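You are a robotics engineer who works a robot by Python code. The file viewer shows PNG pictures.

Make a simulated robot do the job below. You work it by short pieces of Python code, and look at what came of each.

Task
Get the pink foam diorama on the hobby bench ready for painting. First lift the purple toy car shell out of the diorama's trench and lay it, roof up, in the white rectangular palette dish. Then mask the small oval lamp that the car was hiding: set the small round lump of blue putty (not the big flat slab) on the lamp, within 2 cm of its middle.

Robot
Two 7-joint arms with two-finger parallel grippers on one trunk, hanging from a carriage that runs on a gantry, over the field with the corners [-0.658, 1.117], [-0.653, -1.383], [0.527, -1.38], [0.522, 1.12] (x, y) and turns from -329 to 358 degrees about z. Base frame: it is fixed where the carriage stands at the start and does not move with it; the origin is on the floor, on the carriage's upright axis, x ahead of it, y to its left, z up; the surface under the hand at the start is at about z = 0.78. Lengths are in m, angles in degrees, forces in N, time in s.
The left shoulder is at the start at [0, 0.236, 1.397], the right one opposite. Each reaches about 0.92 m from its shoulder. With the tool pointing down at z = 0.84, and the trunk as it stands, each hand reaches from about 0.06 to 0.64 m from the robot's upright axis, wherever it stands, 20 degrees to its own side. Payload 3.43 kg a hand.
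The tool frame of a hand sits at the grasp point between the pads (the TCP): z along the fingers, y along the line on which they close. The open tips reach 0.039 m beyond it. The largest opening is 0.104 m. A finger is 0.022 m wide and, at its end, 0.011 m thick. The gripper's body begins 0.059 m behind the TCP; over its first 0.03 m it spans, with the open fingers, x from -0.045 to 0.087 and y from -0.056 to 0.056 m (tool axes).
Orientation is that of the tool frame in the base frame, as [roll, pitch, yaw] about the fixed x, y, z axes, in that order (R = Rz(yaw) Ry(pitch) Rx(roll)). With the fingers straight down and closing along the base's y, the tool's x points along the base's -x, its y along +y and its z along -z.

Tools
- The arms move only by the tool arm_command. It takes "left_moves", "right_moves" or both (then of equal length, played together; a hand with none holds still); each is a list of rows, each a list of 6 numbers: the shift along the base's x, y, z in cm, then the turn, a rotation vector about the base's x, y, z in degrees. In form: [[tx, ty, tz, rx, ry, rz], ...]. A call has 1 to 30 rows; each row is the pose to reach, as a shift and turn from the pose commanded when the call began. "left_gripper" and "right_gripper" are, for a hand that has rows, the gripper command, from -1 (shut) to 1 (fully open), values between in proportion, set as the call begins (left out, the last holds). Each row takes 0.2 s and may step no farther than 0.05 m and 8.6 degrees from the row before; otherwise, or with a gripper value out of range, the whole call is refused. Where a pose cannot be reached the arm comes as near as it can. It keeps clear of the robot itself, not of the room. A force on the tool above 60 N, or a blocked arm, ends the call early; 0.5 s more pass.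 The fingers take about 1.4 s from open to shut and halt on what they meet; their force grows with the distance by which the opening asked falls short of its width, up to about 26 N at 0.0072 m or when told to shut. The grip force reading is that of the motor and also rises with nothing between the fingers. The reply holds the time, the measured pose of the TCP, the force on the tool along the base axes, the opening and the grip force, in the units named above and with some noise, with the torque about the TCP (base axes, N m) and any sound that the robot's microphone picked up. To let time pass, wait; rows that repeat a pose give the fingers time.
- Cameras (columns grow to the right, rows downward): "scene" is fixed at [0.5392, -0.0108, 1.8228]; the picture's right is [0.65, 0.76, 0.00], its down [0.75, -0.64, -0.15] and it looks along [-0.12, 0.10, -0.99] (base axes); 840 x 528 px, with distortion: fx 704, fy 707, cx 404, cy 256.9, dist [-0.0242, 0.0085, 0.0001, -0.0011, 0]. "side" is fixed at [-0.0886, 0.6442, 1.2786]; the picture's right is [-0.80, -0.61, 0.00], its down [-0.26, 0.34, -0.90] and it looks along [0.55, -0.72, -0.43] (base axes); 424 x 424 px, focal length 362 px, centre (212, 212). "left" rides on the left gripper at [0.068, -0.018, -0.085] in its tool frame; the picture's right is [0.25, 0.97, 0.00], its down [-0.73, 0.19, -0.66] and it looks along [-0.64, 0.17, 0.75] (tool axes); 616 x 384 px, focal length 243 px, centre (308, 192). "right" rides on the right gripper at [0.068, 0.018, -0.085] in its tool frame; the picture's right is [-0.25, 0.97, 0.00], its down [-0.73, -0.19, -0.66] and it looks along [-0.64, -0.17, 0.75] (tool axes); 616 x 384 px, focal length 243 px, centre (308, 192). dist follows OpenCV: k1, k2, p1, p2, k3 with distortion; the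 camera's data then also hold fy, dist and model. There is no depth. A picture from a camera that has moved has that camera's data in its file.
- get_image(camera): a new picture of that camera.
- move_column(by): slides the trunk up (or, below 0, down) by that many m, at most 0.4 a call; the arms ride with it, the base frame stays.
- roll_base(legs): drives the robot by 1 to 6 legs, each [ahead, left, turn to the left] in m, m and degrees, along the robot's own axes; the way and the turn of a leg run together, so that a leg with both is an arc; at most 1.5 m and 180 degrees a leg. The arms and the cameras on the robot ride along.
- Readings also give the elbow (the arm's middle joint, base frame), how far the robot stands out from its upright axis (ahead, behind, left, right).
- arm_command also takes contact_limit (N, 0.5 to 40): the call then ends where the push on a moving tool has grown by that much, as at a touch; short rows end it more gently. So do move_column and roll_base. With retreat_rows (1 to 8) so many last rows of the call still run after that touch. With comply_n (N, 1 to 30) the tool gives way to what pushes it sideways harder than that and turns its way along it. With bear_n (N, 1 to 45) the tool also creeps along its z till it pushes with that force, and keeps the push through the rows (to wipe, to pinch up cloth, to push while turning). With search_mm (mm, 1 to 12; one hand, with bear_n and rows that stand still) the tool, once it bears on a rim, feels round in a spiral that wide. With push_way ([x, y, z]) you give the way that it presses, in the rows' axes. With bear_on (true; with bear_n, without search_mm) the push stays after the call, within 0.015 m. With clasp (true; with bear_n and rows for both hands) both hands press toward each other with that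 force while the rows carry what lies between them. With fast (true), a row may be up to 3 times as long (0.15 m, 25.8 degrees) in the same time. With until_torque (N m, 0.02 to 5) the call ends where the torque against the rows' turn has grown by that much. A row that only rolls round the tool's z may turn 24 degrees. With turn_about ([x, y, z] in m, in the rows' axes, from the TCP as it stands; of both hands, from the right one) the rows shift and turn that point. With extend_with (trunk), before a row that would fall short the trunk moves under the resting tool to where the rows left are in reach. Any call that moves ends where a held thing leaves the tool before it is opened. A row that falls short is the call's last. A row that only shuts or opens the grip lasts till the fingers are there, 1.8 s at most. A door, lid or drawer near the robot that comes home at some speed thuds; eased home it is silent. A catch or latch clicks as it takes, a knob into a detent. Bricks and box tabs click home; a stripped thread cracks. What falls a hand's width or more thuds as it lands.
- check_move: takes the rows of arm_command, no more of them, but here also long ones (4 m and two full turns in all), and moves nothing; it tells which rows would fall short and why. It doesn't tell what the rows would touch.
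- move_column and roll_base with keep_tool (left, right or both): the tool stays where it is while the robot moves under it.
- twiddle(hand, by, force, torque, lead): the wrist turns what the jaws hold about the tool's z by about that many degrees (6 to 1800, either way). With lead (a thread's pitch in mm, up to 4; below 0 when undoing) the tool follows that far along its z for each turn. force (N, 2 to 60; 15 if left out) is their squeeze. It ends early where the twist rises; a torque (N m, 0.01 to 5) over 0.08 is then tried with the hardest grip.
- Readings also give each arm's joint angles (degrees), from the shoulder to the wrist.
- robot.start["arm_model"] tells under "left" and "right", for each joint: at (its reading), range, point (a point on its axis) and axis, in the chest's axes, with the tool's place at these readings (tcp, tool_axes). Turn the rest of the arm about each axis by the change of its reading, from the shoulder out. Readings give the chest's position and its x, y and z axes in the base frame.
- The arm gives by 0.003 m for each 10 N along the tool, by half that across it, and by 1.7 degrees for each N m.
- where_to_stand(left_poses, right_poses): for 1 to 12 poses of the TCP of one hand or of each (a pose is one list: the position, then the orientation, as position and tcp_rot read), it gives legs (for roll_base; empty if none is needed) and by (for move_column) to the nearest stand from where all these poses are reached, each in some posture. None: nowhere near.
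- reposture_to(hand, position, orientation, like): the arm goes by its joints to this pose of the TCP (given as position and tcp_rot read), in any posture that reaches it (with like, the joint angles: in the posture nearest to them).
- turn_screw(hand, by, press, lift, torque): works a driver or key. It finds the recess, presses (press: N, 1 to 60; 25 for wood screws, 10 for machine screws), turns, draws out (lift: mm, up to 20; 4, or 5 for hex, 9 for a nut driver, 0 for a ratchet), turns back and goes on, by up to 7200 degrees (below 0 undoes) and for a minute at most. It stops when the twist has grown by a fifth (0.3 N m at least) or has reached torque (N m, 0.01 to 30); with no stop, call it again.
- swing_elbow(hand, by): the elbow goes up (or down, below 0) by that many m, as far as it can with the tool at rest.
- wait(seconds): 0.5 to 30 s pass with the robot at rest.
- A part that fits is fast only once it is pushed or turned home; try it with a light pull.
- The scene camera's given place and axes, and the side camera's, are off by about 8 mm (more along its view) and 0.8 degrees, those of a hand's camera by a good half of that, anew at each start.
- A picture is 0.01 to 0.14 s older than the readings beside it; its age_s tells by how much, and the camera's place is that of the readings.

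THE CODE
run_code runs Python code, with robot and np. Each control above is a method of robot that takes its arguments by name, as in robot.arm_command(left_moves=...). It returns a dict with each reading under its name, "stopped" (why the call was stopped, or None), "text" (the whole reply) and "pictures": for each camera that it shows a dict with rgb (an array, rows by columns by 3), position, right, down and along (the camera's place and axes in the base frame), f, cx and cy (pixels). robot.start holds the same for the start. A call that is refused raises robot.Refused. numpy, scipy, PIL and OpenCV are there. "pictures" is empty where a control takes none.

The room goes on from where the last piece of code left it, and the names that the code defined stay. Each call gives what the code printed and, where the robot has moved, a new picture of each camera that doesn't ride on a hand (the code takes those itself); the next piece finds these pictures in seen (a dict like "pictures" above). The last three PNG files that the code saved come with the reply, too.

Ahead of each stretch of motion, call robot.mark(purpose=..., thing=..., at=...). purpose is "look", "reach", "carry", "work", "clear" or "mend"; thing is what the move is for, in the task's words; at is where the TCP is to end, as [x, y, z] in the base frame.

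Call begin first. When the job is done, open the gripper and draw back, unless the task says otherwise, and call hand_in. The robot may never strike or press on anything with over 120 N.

Request:
begin()

```text
The code runs in /workdir/runs/start0.
t: 0.0
left_position: [0.5812, 0.3123, 1.0593]
left_tcp_rot: [-179.9, 0.0, 180.0]
left_force: [-1.0, -0.1, 0.2]
left_moment: [-0.02, 0.0, -0.03]
left_finger_gap: 0.1042
left_finger_force: 0.1
left_joint angles: [7.5, 38.9, -4.2, 78.4, 119.1, 148.9, 111.6]
left_elbow: [0.2249, 0.2637, 1.157]
right_position: [0.5909, -0.2919, 1.1103]
right_tcp_rot: [180.0, 0.0, -180.0]
right_force: [-0.5, -0.1, 0.3]
right_moment: [0.01, 0.01, 0.02]
right_finger_gap: 0.1042
right_finger_force: 0.1
right_joint angles: [5.5, 41.5, 0.6, 75.9, 106.2, 163.4, 100.8]
right_elbow: [0.2418, -0.2578, 1.1835]
trunk travel left (down, up): [-0.57, 0.07]
robot x, y, heading: [0.0006, 0.0016, -0.1]
stands out: [0.646, 0.094, 0.378, 0.358]
chest position: [-0.0005, 0.0004, 1.3968]
chest axes: [[1.0, 0.0, 0.0], [0.0, 1.0, 0.0], [0.0, 0.0, 1.0]]
at 0 s; pictures: scene, side
```

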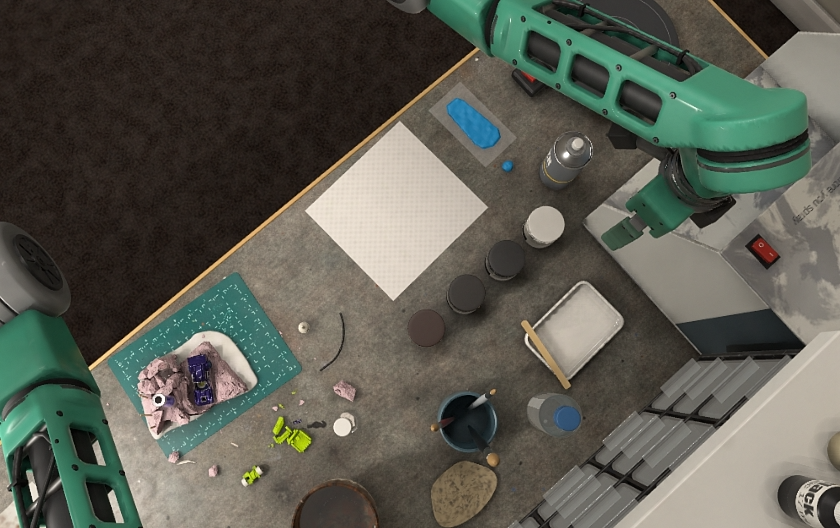

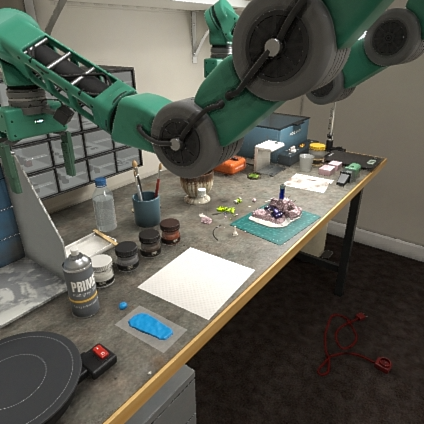

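```python
from PIL import Image
import cv2
print(robot.start.keys())
P=robot.start['pictures']
for k,v in P.items():
    print(k,{a:b for a,b in v.items() if a!='rgb'})
def crop(rgb,box,s,name):
    im=Image.fromarray(rgb).crop(box)
    im=im.resize((im.width*s,im.height*s),Image.BICUBIC); im.save(name)
sc=robot.get_image(camera='scene'); print(sc.keys())
crop(P['scene']['rgb'],(100,270,320,490),5,'a.png')
crop(P['side']['rgb'],(230,160,330,250),10,'b.png')
crop(P['scene']['rgb'],(420,80,660,420),3,'c.png')
```

```text
dict_keys(['stopped', 'text', 't', 'left_position', 'left_tcp_rot', 'left_force', 'left_moment', 'left_finger_gap', 'left_finger_force', 'left_joint angles', 'left_elbow', 'right_position', 'right_tcp_rot', 'right_force', 'right_moment', 'right_finger_gap', 'right_finger_force', 'right_joint angles', 'right_elbow', 'trunk travel left (down, up)', 'robot x, y, heading', 'stands out', 'chest position', 'chest axes', 'pictures', 'arm_model'])
scene {'position': array([ 0.5392, -0.0108,  1.8228]), 'right': array([0.6465, 0.7629, 0.    ]), 'down': array([ 0.754 , -0.6389, -0.1527]), 'along': array([-0.1165,  0.0987, -0.9883]), 'f': 704.0, 'cx': 404.0, 'cy': 256.9, 'fy': 707.0, 'dist': array([-0.0242,  0.0085,  0.0001, -0.0011,  0.    ]), 'model': 'radial', 'age_s': 0.046}
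right {'position': array([ 0.5248, -0.2752,  1.196 ]), 'right': array([2.519e-01, 9.678e-01, 6.000e-04]), 'down': array([ 0.7297, -0.1904,  0.6567]), 'along': array([ 0.6357, -0.1649, -0.7541]), 'f': 242.9, 'cx': 308.0, 'cy': 192.0, 'age_s': 0.041}
left {'position': array([0.5126, 0.2946, 1.1447]), 'right': array([-0.2529,  0.9675,  0.    ]), 'down': array([0.7292, 0.1905, 0.6573]), 'along': array([ 0.6359,  0.1662, -0.7536]), 'f': 242.9, 'cx': 308.0, 'cy': 192.0, 'age_s': 0.027}
side {'position': array([-0.0886,  0.6442,  1.2786]), 'right': array([-0.7961, -0.6052,  0.    ]), 'down': array([-0.262 ,  0.3446, -0.9014]), 'along': array([ 0.5456, -0.7176, -0.4329]), 'f': 362.3, 'cx': 212.0, 'cy': 212.0, 'age_s': 0.041}
dict_keys(['stopped', 'text', 'taken', 'pictures'])
at 0 s; pictures: a.png, b.png, c.png
```

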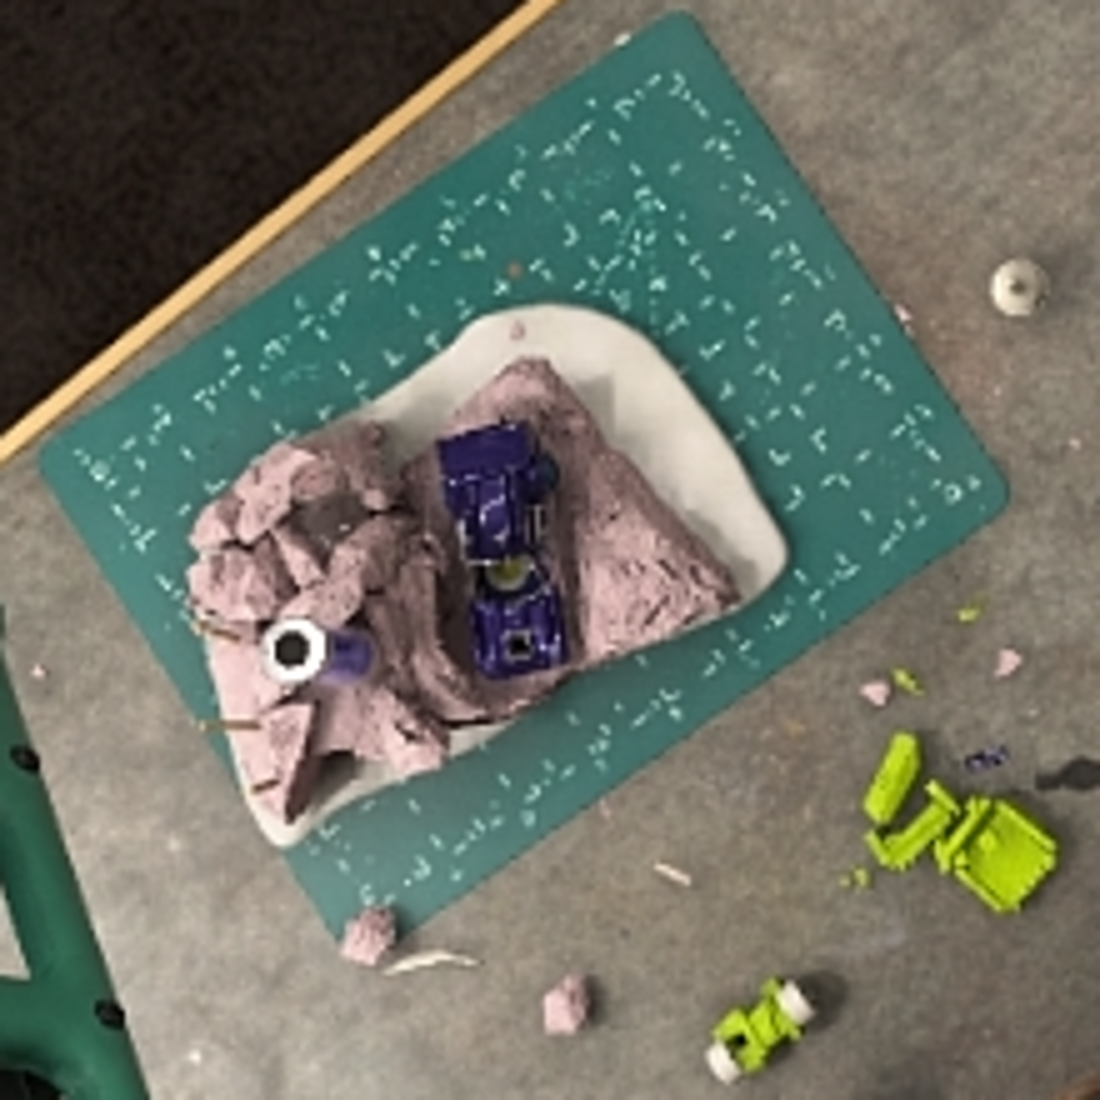

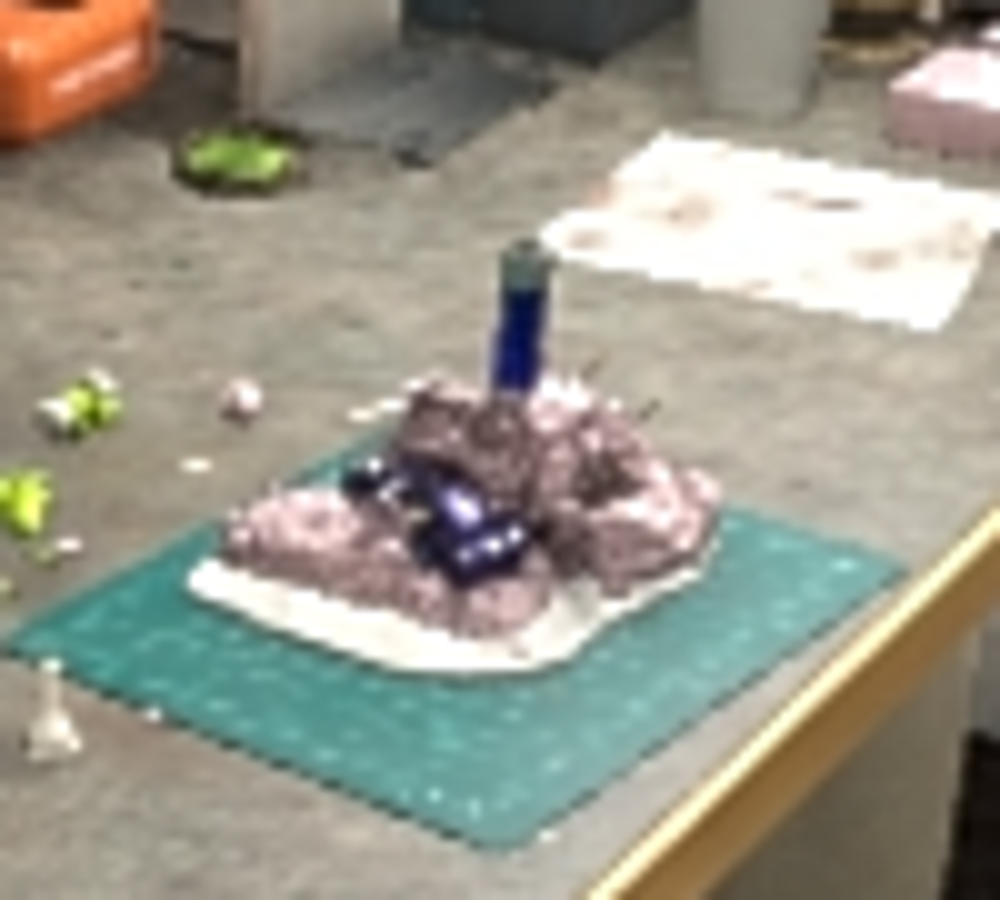

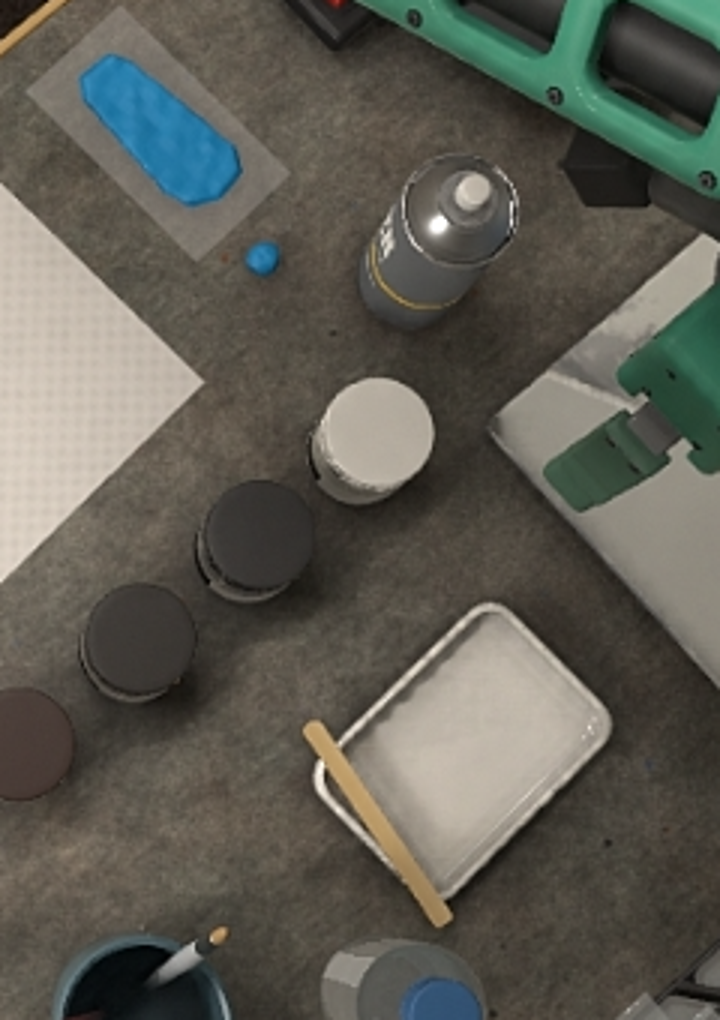

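```python
def ray(c,u,v):
    fy=c.get('fy',c['f'])
    if 'dist' in c:
        K=np.array([[c['f'],0,c['cx']],[0,fy,c['cy']],[0,0,1]])
        x,y=cv2.undistortPoints(np.array([[[u,v]]],float),K,np.array(c['dist']))[0,0]
    else: x,y=(u-c['cx'])/c['f'],(v-c['cy'])/fy
    d=x*np.array(c['right'])+y*np.array(c['down'])+np.array(c['along'])
    return np.array(c['position']),d/np.linalg.norm(d)
def onz(c,u,v,z):
    o,d=ray(c,u,v); return o+d*(z-o[2])/d[2]
def proj(c,p):
    q=np.array(p)-c['position']; z=q@c['along']; x=q@c['right']/z; y=q@c['down']/z
    if 'dist' in c:
        k1,k2,p1,p2,k3=c['dist']; r=x*x+y*y; f=1+k1*r+k2*r*r+k3*r**3
        x,y=x*f+2*p1*x*y+p2*(r+2*x*x), y*f+p1*(r+2*y*y)+2*p2*x*y
    return np.array([c['cx']+c['f']*x,c['cy']+c.get('fy',c['f'])*y])
def tri(obs):
    A=np.zeros((3,3));b=np.zeros(3);rs=[ray(*o) for o in obs]
    for o,d in rs:
        M=np.eye(3)-np.outer(d,d);A+=M;b+=M@o
    p=np.linalg.solve(A,b)
    return p,[round(float(np.linalg.norm(np.cross(p-o,d))),4) for o,d in rs]
np.set_printoptions(precision=4,suppress=True)
S,D=P['scene'],P['side']
print('putty',tri([(S,507,166),(D,123,305)]))
print('post top',tri([(S,159,400),(D,282.5,185)]))
print('car roof',tri([(S,199.5,375),(D,276,210.5)]))
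print('mat corner',tri([(S,236,271.5),(D,279.5,245.5)]))
print('mat corner',tri([(S,107,362),(D,321,217.5)]))
print('mat corner',tri([(S,302.5,370),(D,229.5,225)]))
for n,uv in dict(a=(400,121),b=(487,207),c=(393,300),d=(305,210)).items(): print(n,onz(S,*uv,.78))
for n,uv in dict(a=(420+490/3,80+600/3),b=(420+615/3,80+725/3),c=(420+440/3,80+905/3),d=(420+312/3,80+780/3)).items(): print('dish',n,onz(S,*uv,.80))
crop(P['right']['rgb'],(0,0,616,384),2,'a.png')
crop(P['left']['rgb'],(0,0,616,384),2,'b.png')
crop(P['side']['rgb'],(0,100,424,424),3,'c.png')
print(robot.start['arm_model'])
```

```text
putty (array([0.4091, 0.2962, 0.7925]), [0.0057, 0.0057])
post top (array([ 0.3605, -0.2883,  0.8802]), [0.0046, 0.0046])
car roof (array([ 0.3556, -0.2441,  0.8132]), [0.007, 0.007])
mat corner (array([ 0.2693, -0.1138,  0.7864]), [0.0035, 0.0035])
mat corner (array([ 0.2493, -0.3421,  0.7832]), [0.0049, 0.0049])
mat corner (array([ 0.4434, -0.1308,  0.7847]), [0.0057, 0.0057])
a [0.2508 0.2255 0.78  ]
b [0.4395 0.2387 0.78  ]
c [0.4549 0.0392 0.78  ]
d [0.2647 0.0252 0.78  ]
dish a [0.6146 0.2699 0.8   ]
dish b [0.6989 0.2753 0.8   ]
dish c [0.7071 0.1529 0.8   ]
dish d [0.6232 0.1455 0.8   ]
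{'left': {'at': [7.47, 38.92, -4.24, 78.43, 119.15, 148.89, 111.64], 'range': [[-107.0, 107.0], [-66.0, 124.0], [-26.0, 95.0], [2.0, 147.0], [-164.0, 164.0], [-164.0, 164.0], [-172.0, 172.0]], 'point': [[0.0, 0.2359, 0.1028], [0.0, 0.2359, 0.0], [0.1007, 0.2491, -0.1258], [0.2225, 0.2651, -0.2374], [0.347, 0.2814, -0.2246], [0.5806, 0.3121, -0.1241], [0.5806, 0.312, -0.1941]], 'axis': [[0.0, 0.0, 1.0], [0.1301, -0.9915, 0.0], [0.1301, -0.9915, 0.0], [0.1301, -0.9915, 0.0], [-0.9119, -0.1196, -0.3925], [-0.8053, 0.3197, 0.4993], [-0.0009, 0.0007, 1.0]], 'slides': [False, False, False, False, False, False, False], 'tcp': [0.5808, 0.3119, -0.3386], 'tool_axes': [[-1.0, 0.0, -0.0009], [0.0, 1.0, -0.0007], [0.0009, -0.0007, -1.0]]}, 'right': {'at': [5.45, 41.47, 0.59, 75.88, 106.23, 163.43, 100.79], 'range': [[-107.0, 107.0], [-66.0, 124.0], [-26.0, 95.0], [2.0, 147.0], [-164.0, 164.0], [-164.0, 164.0], [-172.0, 172.0]], 'point': [[0.0, -0.2359, 0.1028], [0.0, -0.2359, 0.0], [0.1066, -0.2461, -0.1211], [0.2422, -0.259, -0.2161], [0.3656, -0.2708, -0.1927], [0.5908, -0.2923, -0.0727], [0.5909, -0.2923, -0.1427]], 'axis': [[0.0, 0.0, -1.0], [-0.095, -0.9955, 0.0], [-0.095, -0.9955, 0.0], [-0.095, -0.9955, 0.0], [0.8794, -0.0839, 0.4686], [0.8507, 0.1619, -0.5001], [0.0001, -0.0001, -1.0]], 'slides': [False, False, False, False, False, False, False], 'tcp': [0.5909, -0.2923, -0.2872], 'tool_axes': [[-1.0, 0.0001, -0.0001], [0.0001, 1.0, -0.0001], [0.0001, -0.0001, -1.0]]}}
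at 0 s; pictures: a.png, b.png, c.png
```

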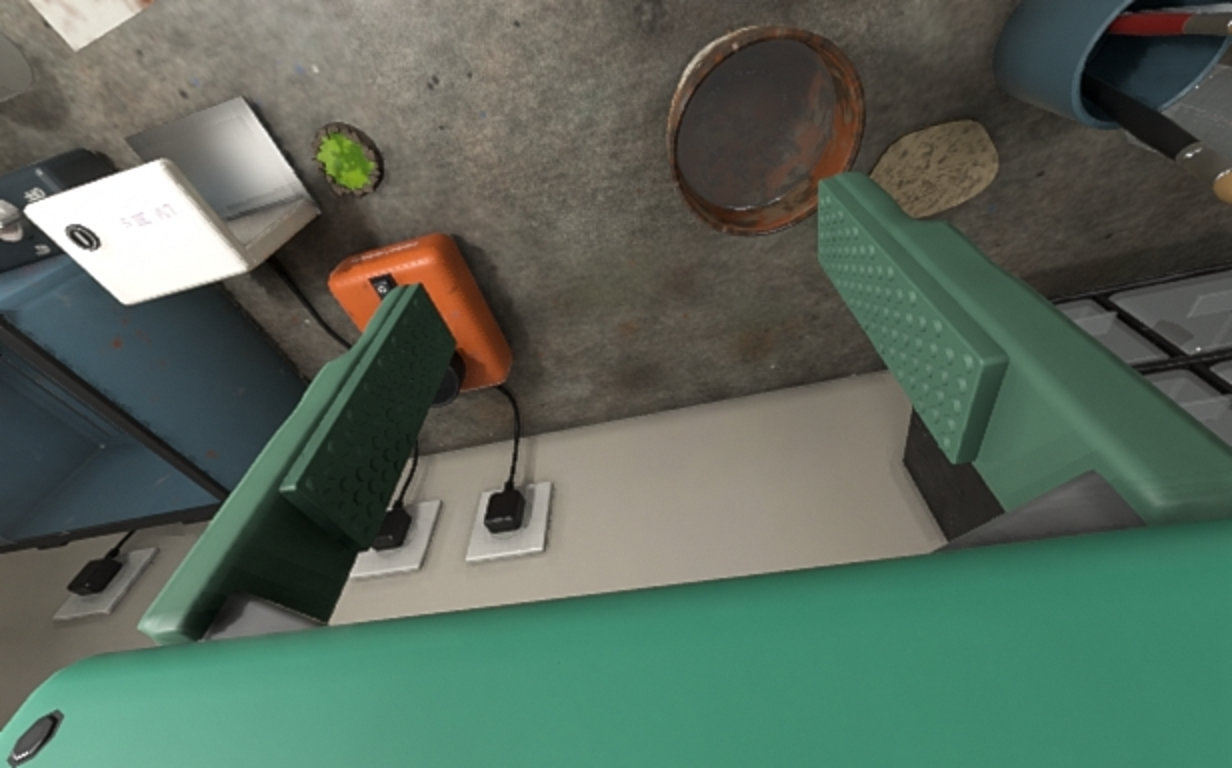

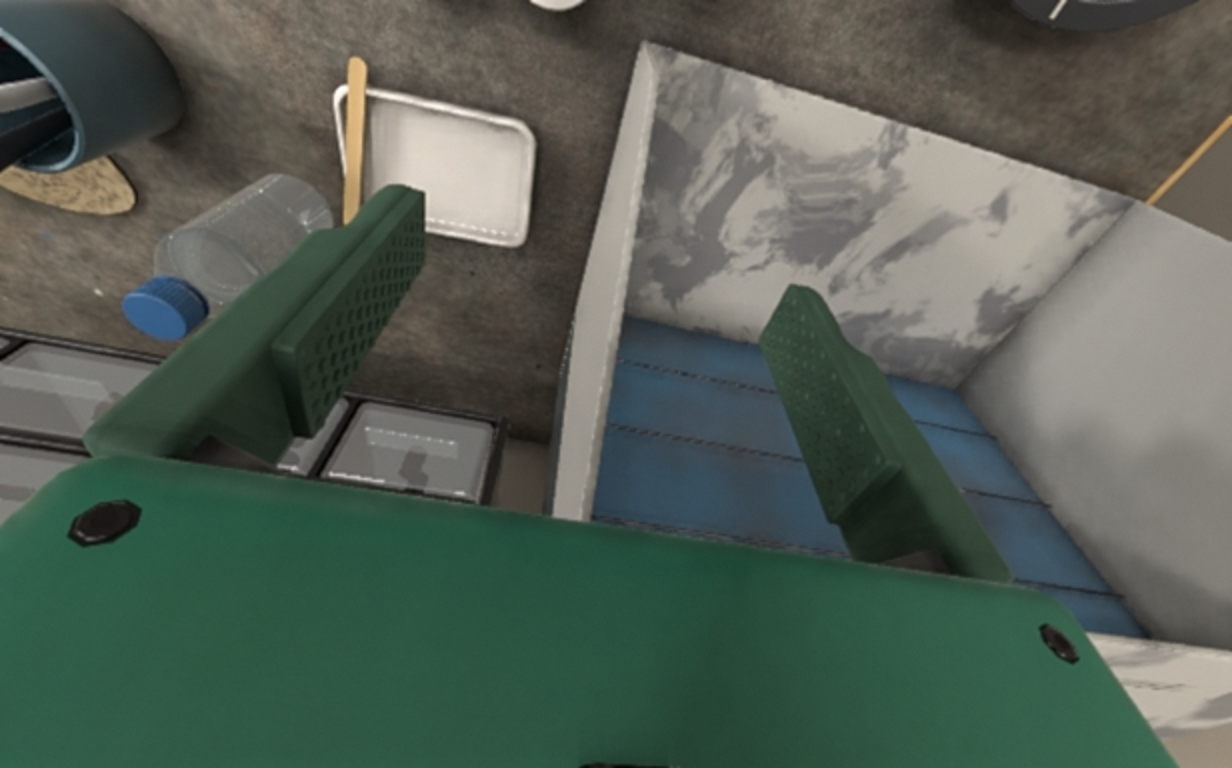

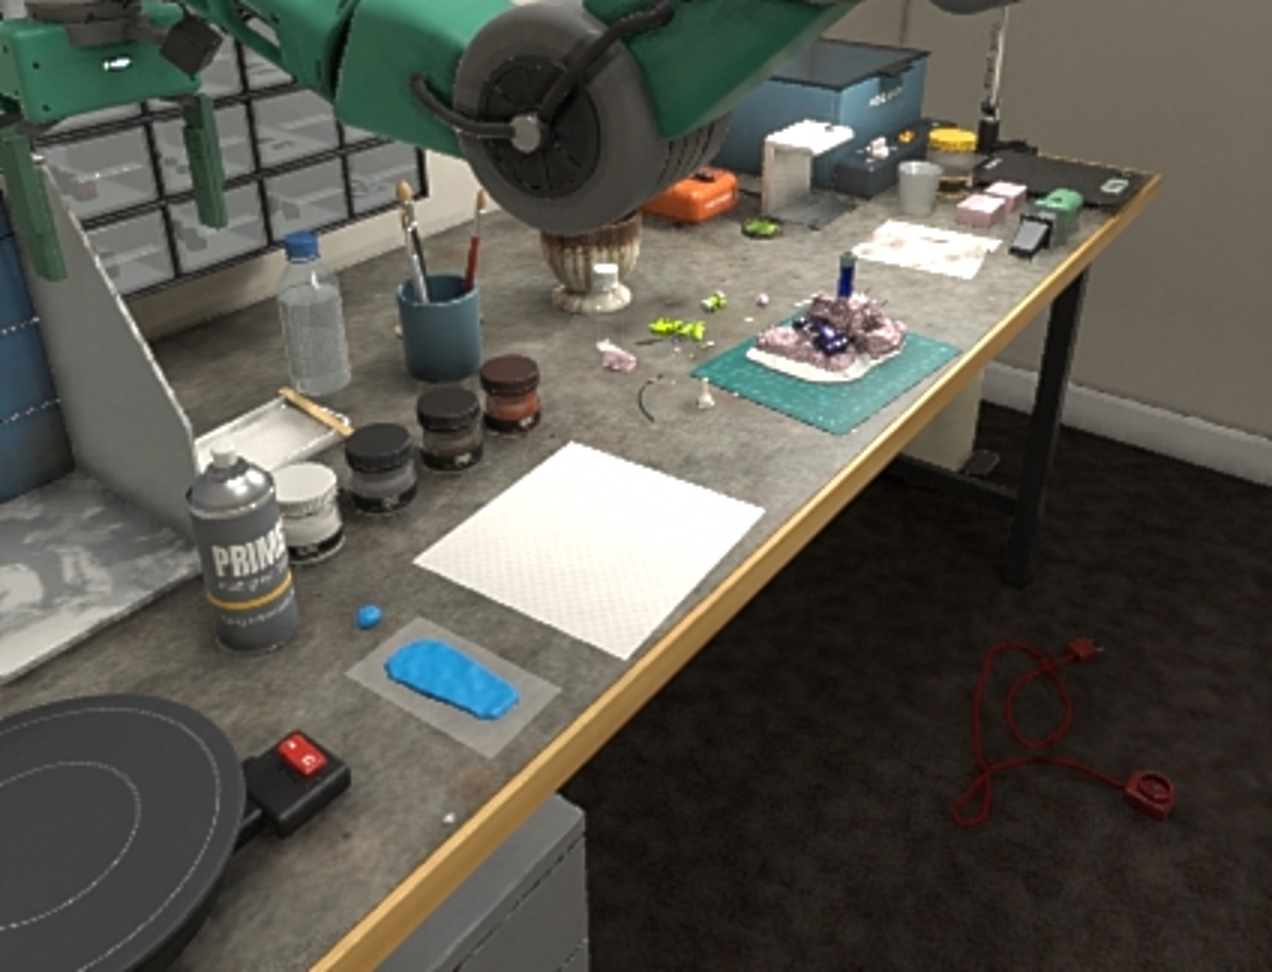

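```python
from scipy.spatial.transform import Rotation as Rot, Slerp
from scipy.optimize import least_squares
print('car ends',onz(S,197,355.5,.815),onz(S,204.5,404.5,.815))
print('lamp guess',onz(S,201.3,384.5,.803))
L0,R0=P['left'],P['right']
print('bottle cap',tri([(S,567,418),(D,100.5,180),(L0,81,155)]))
print('can top',tri([(S,578,143),(D,75,251)]))
print('booth corner low',tri([(S,584,222),(L0,322,22)]), onz(S,584,222,.87), onz(S,584,222,.78))
print('stick end',tri([(S,524,322),(D,117,243.5),(L0,178.5,30)]))
print('stick end2',tri([(S,568,386.5),(D,94.5,230.5)]))
print('brush',tri([(S,493,460),(D,134.5,163)]), tri([(S,435,427),(D,160,165)]))
r=robot.where_to_stand(right_poses=[[0.66,0.215,0.83,180,0,-100],[0.41,0.296,0.825,180,0,-150],[0.37,-0.245,0.85,180,0,148]])
print(r['text'])
r=robot.check_move(right_moves=[[-23.3,5.2,-15.5,0,0,-32],[-23.3,5.2,-27,0,0,-32]]);print(r['text'])
crop(S['rgb'],(540,0,840,400),3,'a.png')
crop(D['rgb'],(0,0,220,330),4,'b.png')
```

```text
car ends [ 0.338  -0.2256  0.815 ] [ 0.3987 -0.2593  0.815 ]
lamp guess [ 0.372  -0.2485  0.803 ]
bottle cap (array([0.712 , 0.0978, 0.9299]), [0.0082, 0.0057, 0.0059])
can top (array([0.4627, 0.3473, 0.9259]), [0.0067, 0.0067])
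booth corner low (array([0.5467, 0.3195, 0.8239]), [0.0049, 0.0049]) [0.5508 0.3058 0.87  ] [0.5519 0.3357 0.78  ]
stick end (array([0.5968, 0.1571, 0.803 ]), [0.0084, 0.0069, 0.0027])
stick end2 (array([0.7088, 0.1442, 0.7997]), [0.0071, 0.0071])
brush (array([ 0.6883, -0.0051,  0.9592]), [0.0054, 0.0054]) (array([ 0.6143, -0.0326,  0.9605]), [0.0053, 0.0053])
legs: [[0.225, 0.225, 0.0]]
by: -0.1
right hand would fall short: row 2 (row 2: joint 7 at its end (1 is at the shoulder); short by 0.007 m and 0.0 degrees; another posture of the arm reaches the last pose; with extend_with the robot looks for a place from which the rows are in reach)
at 0 s; pictures: scene, side, a.png, b.png
```

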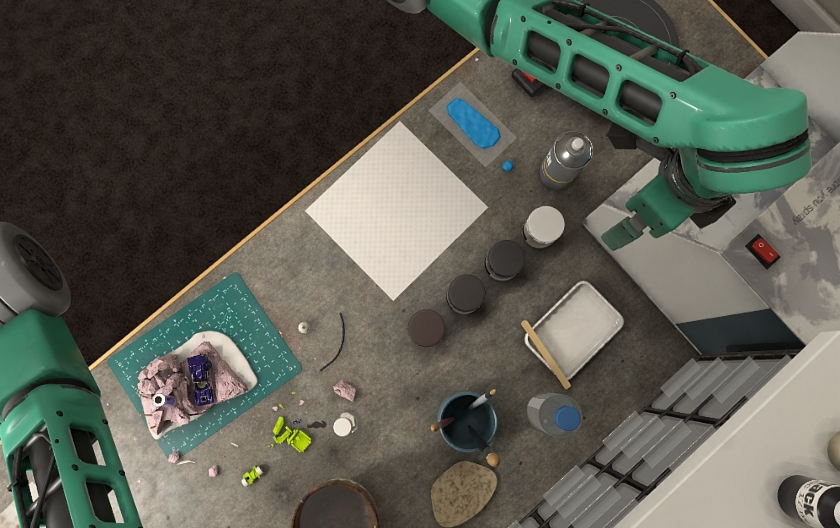

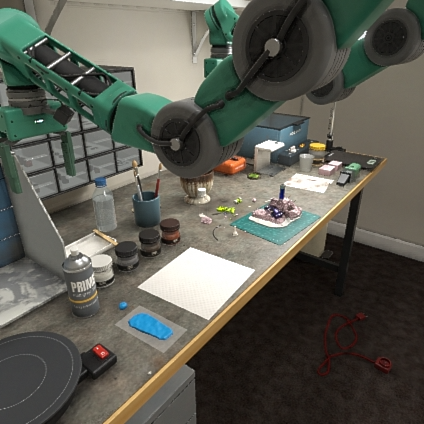

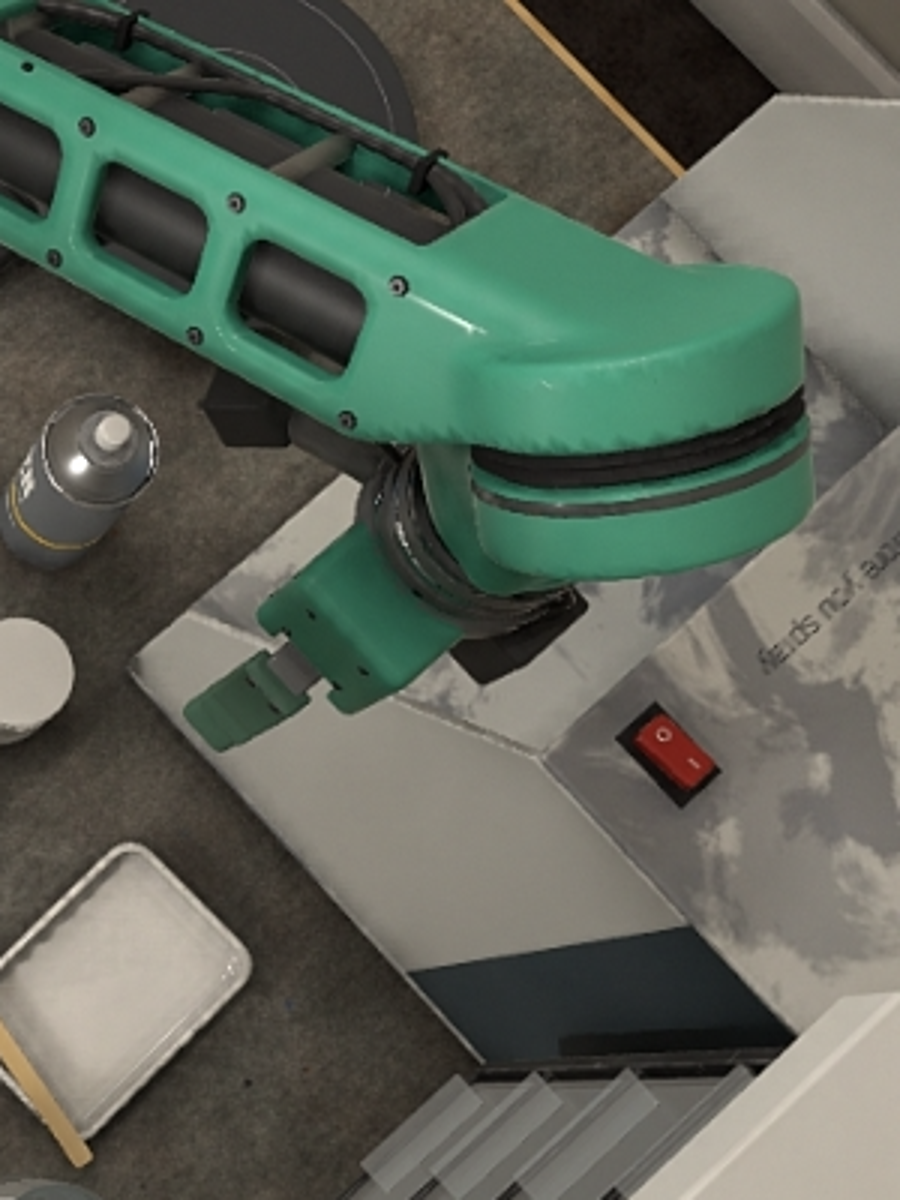

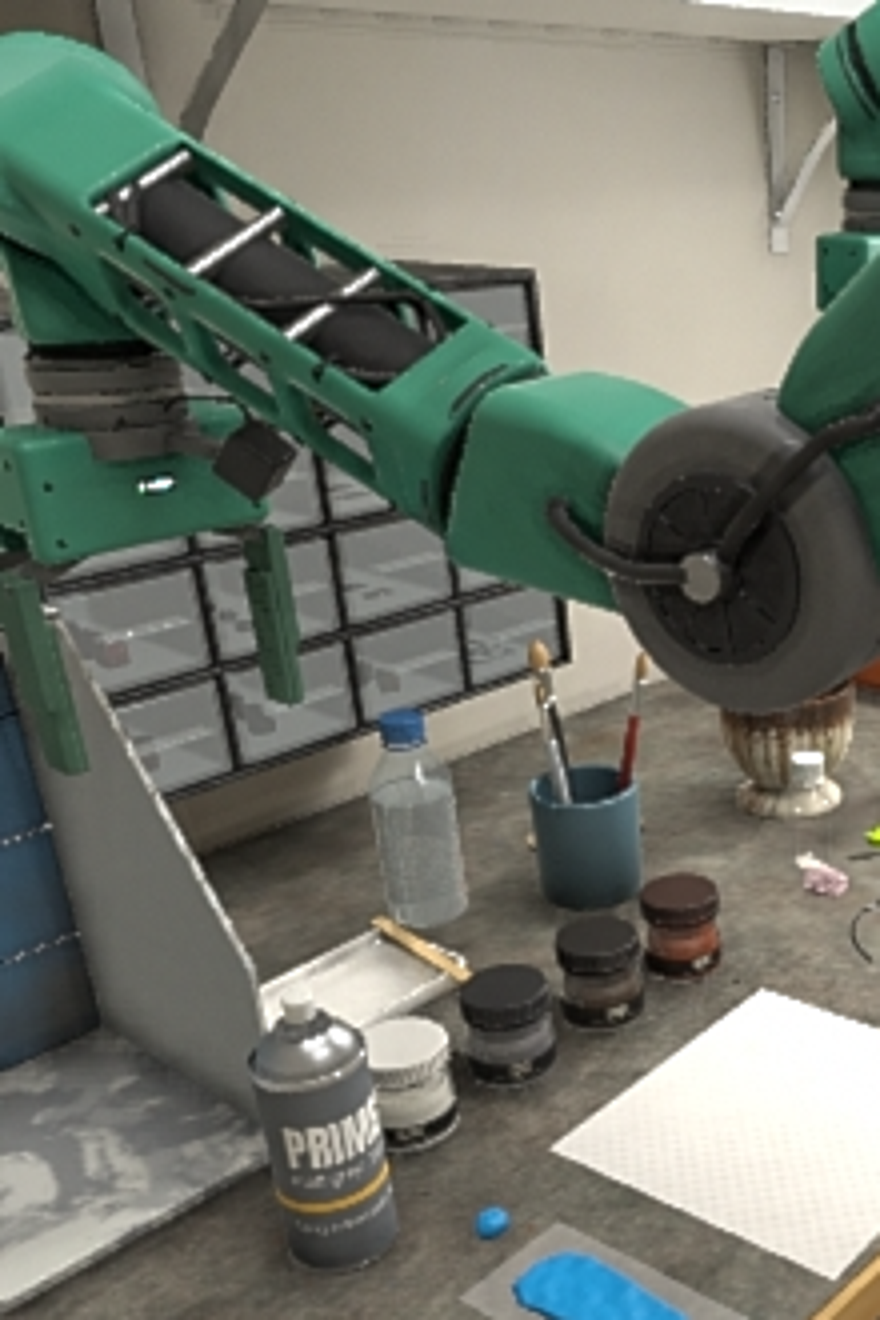

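```python
AM=robot.start['arm_model']
def fk(hand,q):
    m=AM[hand]; R=np.eye(3); t=np.zeros(3); pts=[]
    for i in range(7):
        a=np.array(m['axis'][i]); a=a/np.linalg.norm(a); p=np.array(m['point'][i])
        pts.append(R@p+t)
        Ri=Rot.from_rotvec(a*np.radians(q[i]-m['at'][i])).as_matrix()
        t=t+R@(p-Ri@p); R=R@Ri
    return R@np.array(m['tcp'])+t, R@np.array(m['tool_axes']).T, np.array(pts)
def Rdown(yaw): return Rot.from_euler('xyz',[180,0,yaw],degrees=True).as_matrix()
def ik(hand,p,R,q0,base=(0,0,0,1.397),pitch=None):
    Rb=Rot.from_euler('z',base[2],degrees=True).as_matrix()
    pc=Rb.T@(np.array(p)-[base[0],base[1],base[3]]); Rc=Rb.T@R
    rg=np.array(AM[hand]['range'])
    def f(q):
        a,b,_=fk(hand,q)
        e=[*(a-pc)*100,*Rot.from_matrix(b@Rc.T).as_rotvec()*30,*((q-q0)*1e-4)]
        if pitch is not None: e.append((q[1]+q[2]+q[3]-pitch)*0.1)
        return e
    s=least_squares(f,np.clip(q0,rg[:,0]+.1,rg[:,1]-.1),bounds=(rg[:,0],rg[:,1]))
    a,b,pts=fk(hand,s.x)
    return s.x,np.linalg.norm(s.fun[:6]),pts@Rb.T+[base[0],base[1],base[3]]
q0=np.array(AM['right']['at'])
np.set_printoptions(precision=3,suppress=True,linewidth=160)
for z in (.955,.84):
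  for pitch in (None,80,90,100,110,120):
    q,e,pts=ik('right',[.358,-.24,z],Rdown(148),q0,pitch=pitch); print(z,pitch,q.round(0),round(e,3),pts[3])
for rows in ([[-23.3,5.2,-15.5,0,0,-32],[-23.3,5.2,-27,0,0,-28]],[[-23.3,5.2,-15.5,0,0,-29],[-23.3,5.2,-27,0,0,-29]],[[-23.3,5.2,-15.5,0,0,-32],[-23.3,5.2,-24,0,0,-32]]):
    print(robot.check_move(right_moves=rows)['text'])
```

```text
0.955 None [  1.  -5.  -5. 121. 123. 144. 154.] 0.0 [-0.007 -0.236  1.07 ]
0.955 80 [  1. -55.  86.  63. 142. 115. 172.] 0.525 [-0.018 -0.235  1.185]
0.955 90 [  1. -53.  82.  66. 141. 116. 172.] 0.178 [-0.02  -0.236  1.176]
0.955 100 [  1. -43.  64.  80. 136. 124. 168.] 0.0 [-0.019 -0.236  1.141]
0.955 110 [  1. -13.  10. 113. 124. 142. 156.] 0.0 [-0.009 -0.236  1.076]
0.955 120 [  1.  -1. -13. 125. 122. 145. 154.] 0.139 [-0.007 -0.236  1.069]
0.84 None [  1.  -3. -13. 110. 142. 115. 172.] 0.475 [-0.019 -0.235  1.07 ]
0.84 80 [  1.  -6.  -7. 107. 142. 115. 172.] 0.525 [-0.018 -0.235  1.07 ]
0.84 90 [  1.  -3. -13. 110. 142. 115. 172.] 0.478 [-0.018 -0.235  1.07 ]
0.84 100 [  1.  -3. -13. 110. 142. 115. 172.] 0.483 [-0.019 -0.236  1.07 ]
0.84 110 [  1.  -3. -13. 110. 142. 116. 172.] 0.526 [-0.019 -0.236  1.07 ]
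0.84 120 [  1.  -3. -13. 110. 142. 116. 172.] 0.599 [-0.019 -0.236  1.07 ]
every row is in reach
every row is in reach
every row is in reach
at 0 s; pictures: scene, side
```

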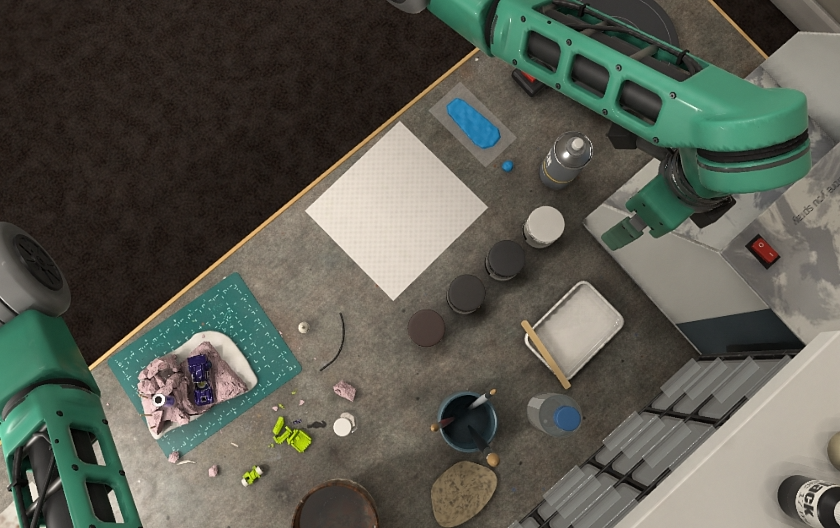

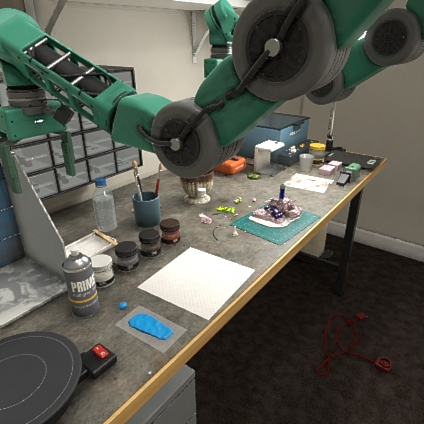

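```python
def Rl(yaw,lean=0,side=0):  # lean>0: fingers point toward the tool's +x
    return Rdown(yaw)@Rot.from_euler('yx',[lean,side],degrees=True).as_matrix()
for yaw in (148,151):
  for lean in (-5,0,4,8,12):
    q,e,pts=ik('right',[.36,-.24,.84],Rl(yaw,lean),q0); print(yaw,lean,Rl(yaw,lean)[:,2],q.round(0),round(e,3))
for base in [(0.05,0.15,30,1.397),(0.03,0.17,30,1.397),(0.06,0.12,35,1.397)]:
    print(base)
    q=q0
    for p,R in [([.66,.215,.83],Rl(265,0)),([.66,.215,.83],Rl(265,6)),([.66,.215,1.0],Rl(265,6)),([.41,.296,.825],Rl(225,-15)),([.365,-.245,.85],Rl(150,0))]:
        q,e,pts=ik('right',p,R,q,base); print('  ',q.round(0),round(e,3),pts[3])
```

```text
148 -5 [ 0.074 -0.046 -0.996] [  1.  -5. -13. 112. 142. 112. 172.] 1.934
148 0 [ 0.  0. -1.] [  1.  -3. -13. 110. 142. 115. 172.] 0.473
148 4 [-0.059  0.037 -0.998] [  2.  -3.  -9. 105. 141. 119. 170.] 0.0
148 8 [-0.118  0.074 -0.99 ] [  3.  -1.  -9. 103. 140. 125. 166.] 0.0
148 12 [-0.176  0.11  -0.978] [  4.   2.  -9. 100. 139. 130. 162.] 0.0
151 -5 [ 0.076 -0.042 -0.996] [  0.  -5. -13. 112. 143. 110. 172.] 1.023
151 0 [ 0.  0. -1.] [  1.  -5.  -9. 108. 142. 114. 171.] 0.0
151 4 [-0.061  0.034 -0.998] [  2.  -3.  -9. 105. 141. 120. 167.] 0.0
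151 8 [-0.122  0.067 -0.99 ] [  3.  -0.  -9. 103. 140. 125. 163.] 0.0
151 12 [-0.182  0.101 -0.978] [  4.   2.  -9. 100. 138. 130. 159.] 0.0
(0.05, 0.15, 30, 1.397)
   [  1.  35. -12.  59. 150.  99.  93.] 0.0 [0.337 0.038 1.132]
   [ -1.  39. -13.  53. 144. 101.  95.] 0.0 [0.348 0.052 1.145]
   [ -1.  29.   7.  71. 120. 141.  69.] 0.0 [0.341 0.048 1.145]
   [-27.  -7.  -2.  98. 150.  90. 166.] 0.0 [ 0.165 -0.059  1.071]
   [ 74. -26.   1. 116. 143. 112. 129.] 0.0 [0.094 0.018 1.089]
(0.03, 0.17, 30, 1.397)
   [  4.  38. -12.  55. 150.  97.  91.] 0.0 [0.331 0.055 1.14 ]
   [  2.  42. -13.  50. 145.  99.  94.] 0.0 [0.342 0.068 1.153]
   [  2.  30.   6.  69. 121. 139.  68.] 0.0 [0.332 0.063 1.15 ]
   [-23.  -7.  -2.  99. 152.  89. 162.] 0.0 [ 0.142 -0.042  1.071]
   [ 74. -21.   2. 112. 142. 114. 128.] 0.0 [0.094 0.018 1.081]
(0.06, 0.12, 35, 1.397)
   [  3.  32. -11.  64. 149. 101.  95.] 0.0 [0.345 0.02  1.121]
   [  1.  35. -12.  59. 143. 104.  97.] 0.0 [0.356 0.033 1.132]
   [  1.  25.   8.  74. 118. 144.  70.] 0.0 [0.353 0.032 1.137]
   [-27.  -6.  -1.  98. 149.  90. 171.] 0.0 [ 0.194 -0.076  1.071]
   [ 80. -32.   1. 121. 145. 110. 129.] 0.0 [0.1   0.023 1.101]
at 0 s; pictures: none, as the robot has not moved
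```

```python
np.set_printoptions(precision=4,suppress=True,linewidth=160)
from scipy.interpolate import CubicSpline
cmd={'p':np.array([0.5909,-0.2921,1.110]),'R':Rdown(180)}
def meas(r): return np.array(r['right_position']),Rot.from_euler('xyz',r['right_tcp_rot'],degrees=True).as_matrix()
def bez(ctrl,s):
    pts=[np.array(c,float) for c in ctrl]
    while len(pts)>1: pts=[(1-s)*a+s*b for a,b in zip(pts[:-1],pts[1:])]
    return pts[0]
def mkrows(ctrl,R1,n,rs=(0,1),ease=True):
    p0,R0_=cmd['p'],cmd['R']
    ss=np.linspace(0,1,400); pp=np.array([bez([p0]+list(ctrl),s) for s in ss])
    L=np.r_[0,np.cumsum(np.linalg.norm(np.diff(pp,axis=0),axis=1))]+ss*1e-9
    rv=Rot.from_matrix(R1@R0_.T).as_rotvec(degrees=True); rows=[]
    for i in range(1,n+1):
        t=i/n; u=0.35*t+0.65*(3*t*t-2*t**3) if ease else t
        p=np.array([np.interp(u*L[-1],L,pp[:,k]) for k in range(3)])
        w=np.clip((u-rs[0])/(rs[1]-rs[0]),0,1)
        rows.append([*((p-p0)*100),*(rv*w)])
    a=np.vstack([np.zeros(6),rows]); d=np.diff(a,axis=0)
    print('max step cm/deg',np.linalg.norm(d[:,:3],axis=1).max().round(2),np.linalg.norm(d[:,3:],axis=1).max().round(2))
    return [[float(x) for x in r] for r in rows]
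def show(r):
    print(r['stopped'],'|',{k:r[k] for k in r if k.startswith('right_') or k in('robot x, y, heading','chest position','t')})
def go(ctrl,R1,n,grip=None,rs=(0,1),ease=True,**kw):
    global last
    rows=mkrows(ctrl,R1,n,rs,ease)
    if grip is not None: kw['right_gripper']=grip
    r=robot.arm_command(right_moves=rows,**kw); last=r
    if r['stopped']: cmd['p'],cmd['R']=meas(r); print(r['text'])
    else: cmd['p'],cmd['R']=np.array(ctrl[-1],float),R1
    show(r); return r
def gap(g): return float(-1+2*g/0.1042)
views={}
def snap(name,cam='right'):
    c=robot.get_image(camera=cam)['pictures'][cam]; views[name]=c; return c
tgt=[0.368,-0.245,0.955]
rows=mkrows([[0.42,-0.25,1.07],tgt],Rl(150,5),11)
print(robot.check_move(right_moves=rows)['text'])
robot.mark(purpose='reach',thing='purple toy car shell',at=tgt)
r=go([[0.42,-0.25,1.07],tgt],Rl(150,5),11,grip=gap(0.044))
c=snap('v1'); print({a:b for a,b in c.items() if a!='rgb'})
crop(c['rgb'],(0,0,616,384),2,'a.png')
crop(c['rgb'],(230,20,430,220),5,'b.png')
```

```text
max step cm/deg 3.44 3.65
every row is in reach
max step cm/deg 3.44 3.65
None | {'t': 2.6, 'right_position': [0.3686, -0.2455, 0.9558], 'right_tcp_rot': [179.9, -5.1, 150.0], 'right_force': [-0.6, 0.4, -0.6], 'right_moment': [0.01, 0.02, 0.03], 'right_finger_gap': 0.0445, 'right_finger_force': 0.1, 'right_joint angles': [3.0, -23.2, 37.5, 91.5, 126.5, 142.8, 151.8], 'right_elbow': [0.0143, -0.2376, 1.1035], 'robot x, y, heading': [0.0006, 0.0016, -0.1], 'chest position': [0.0014, -0.0003, 1.3991]}
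{'position': array([ 0.3257, -0.2007,  1.0468]), 'right': array([ 0.7026,  0.7113, -0.0209]), 'down': array([ 0.5835, -0.5591,  0.589 ]), 'along': array([ 0.4073, -0.4261, -0.8078]), 'f': 242.9, 'cx': 308.0, 'cy': 192.0, 'age_s': 0.033}
at 3 s; pictures: scene, side, a.png, b.png
```

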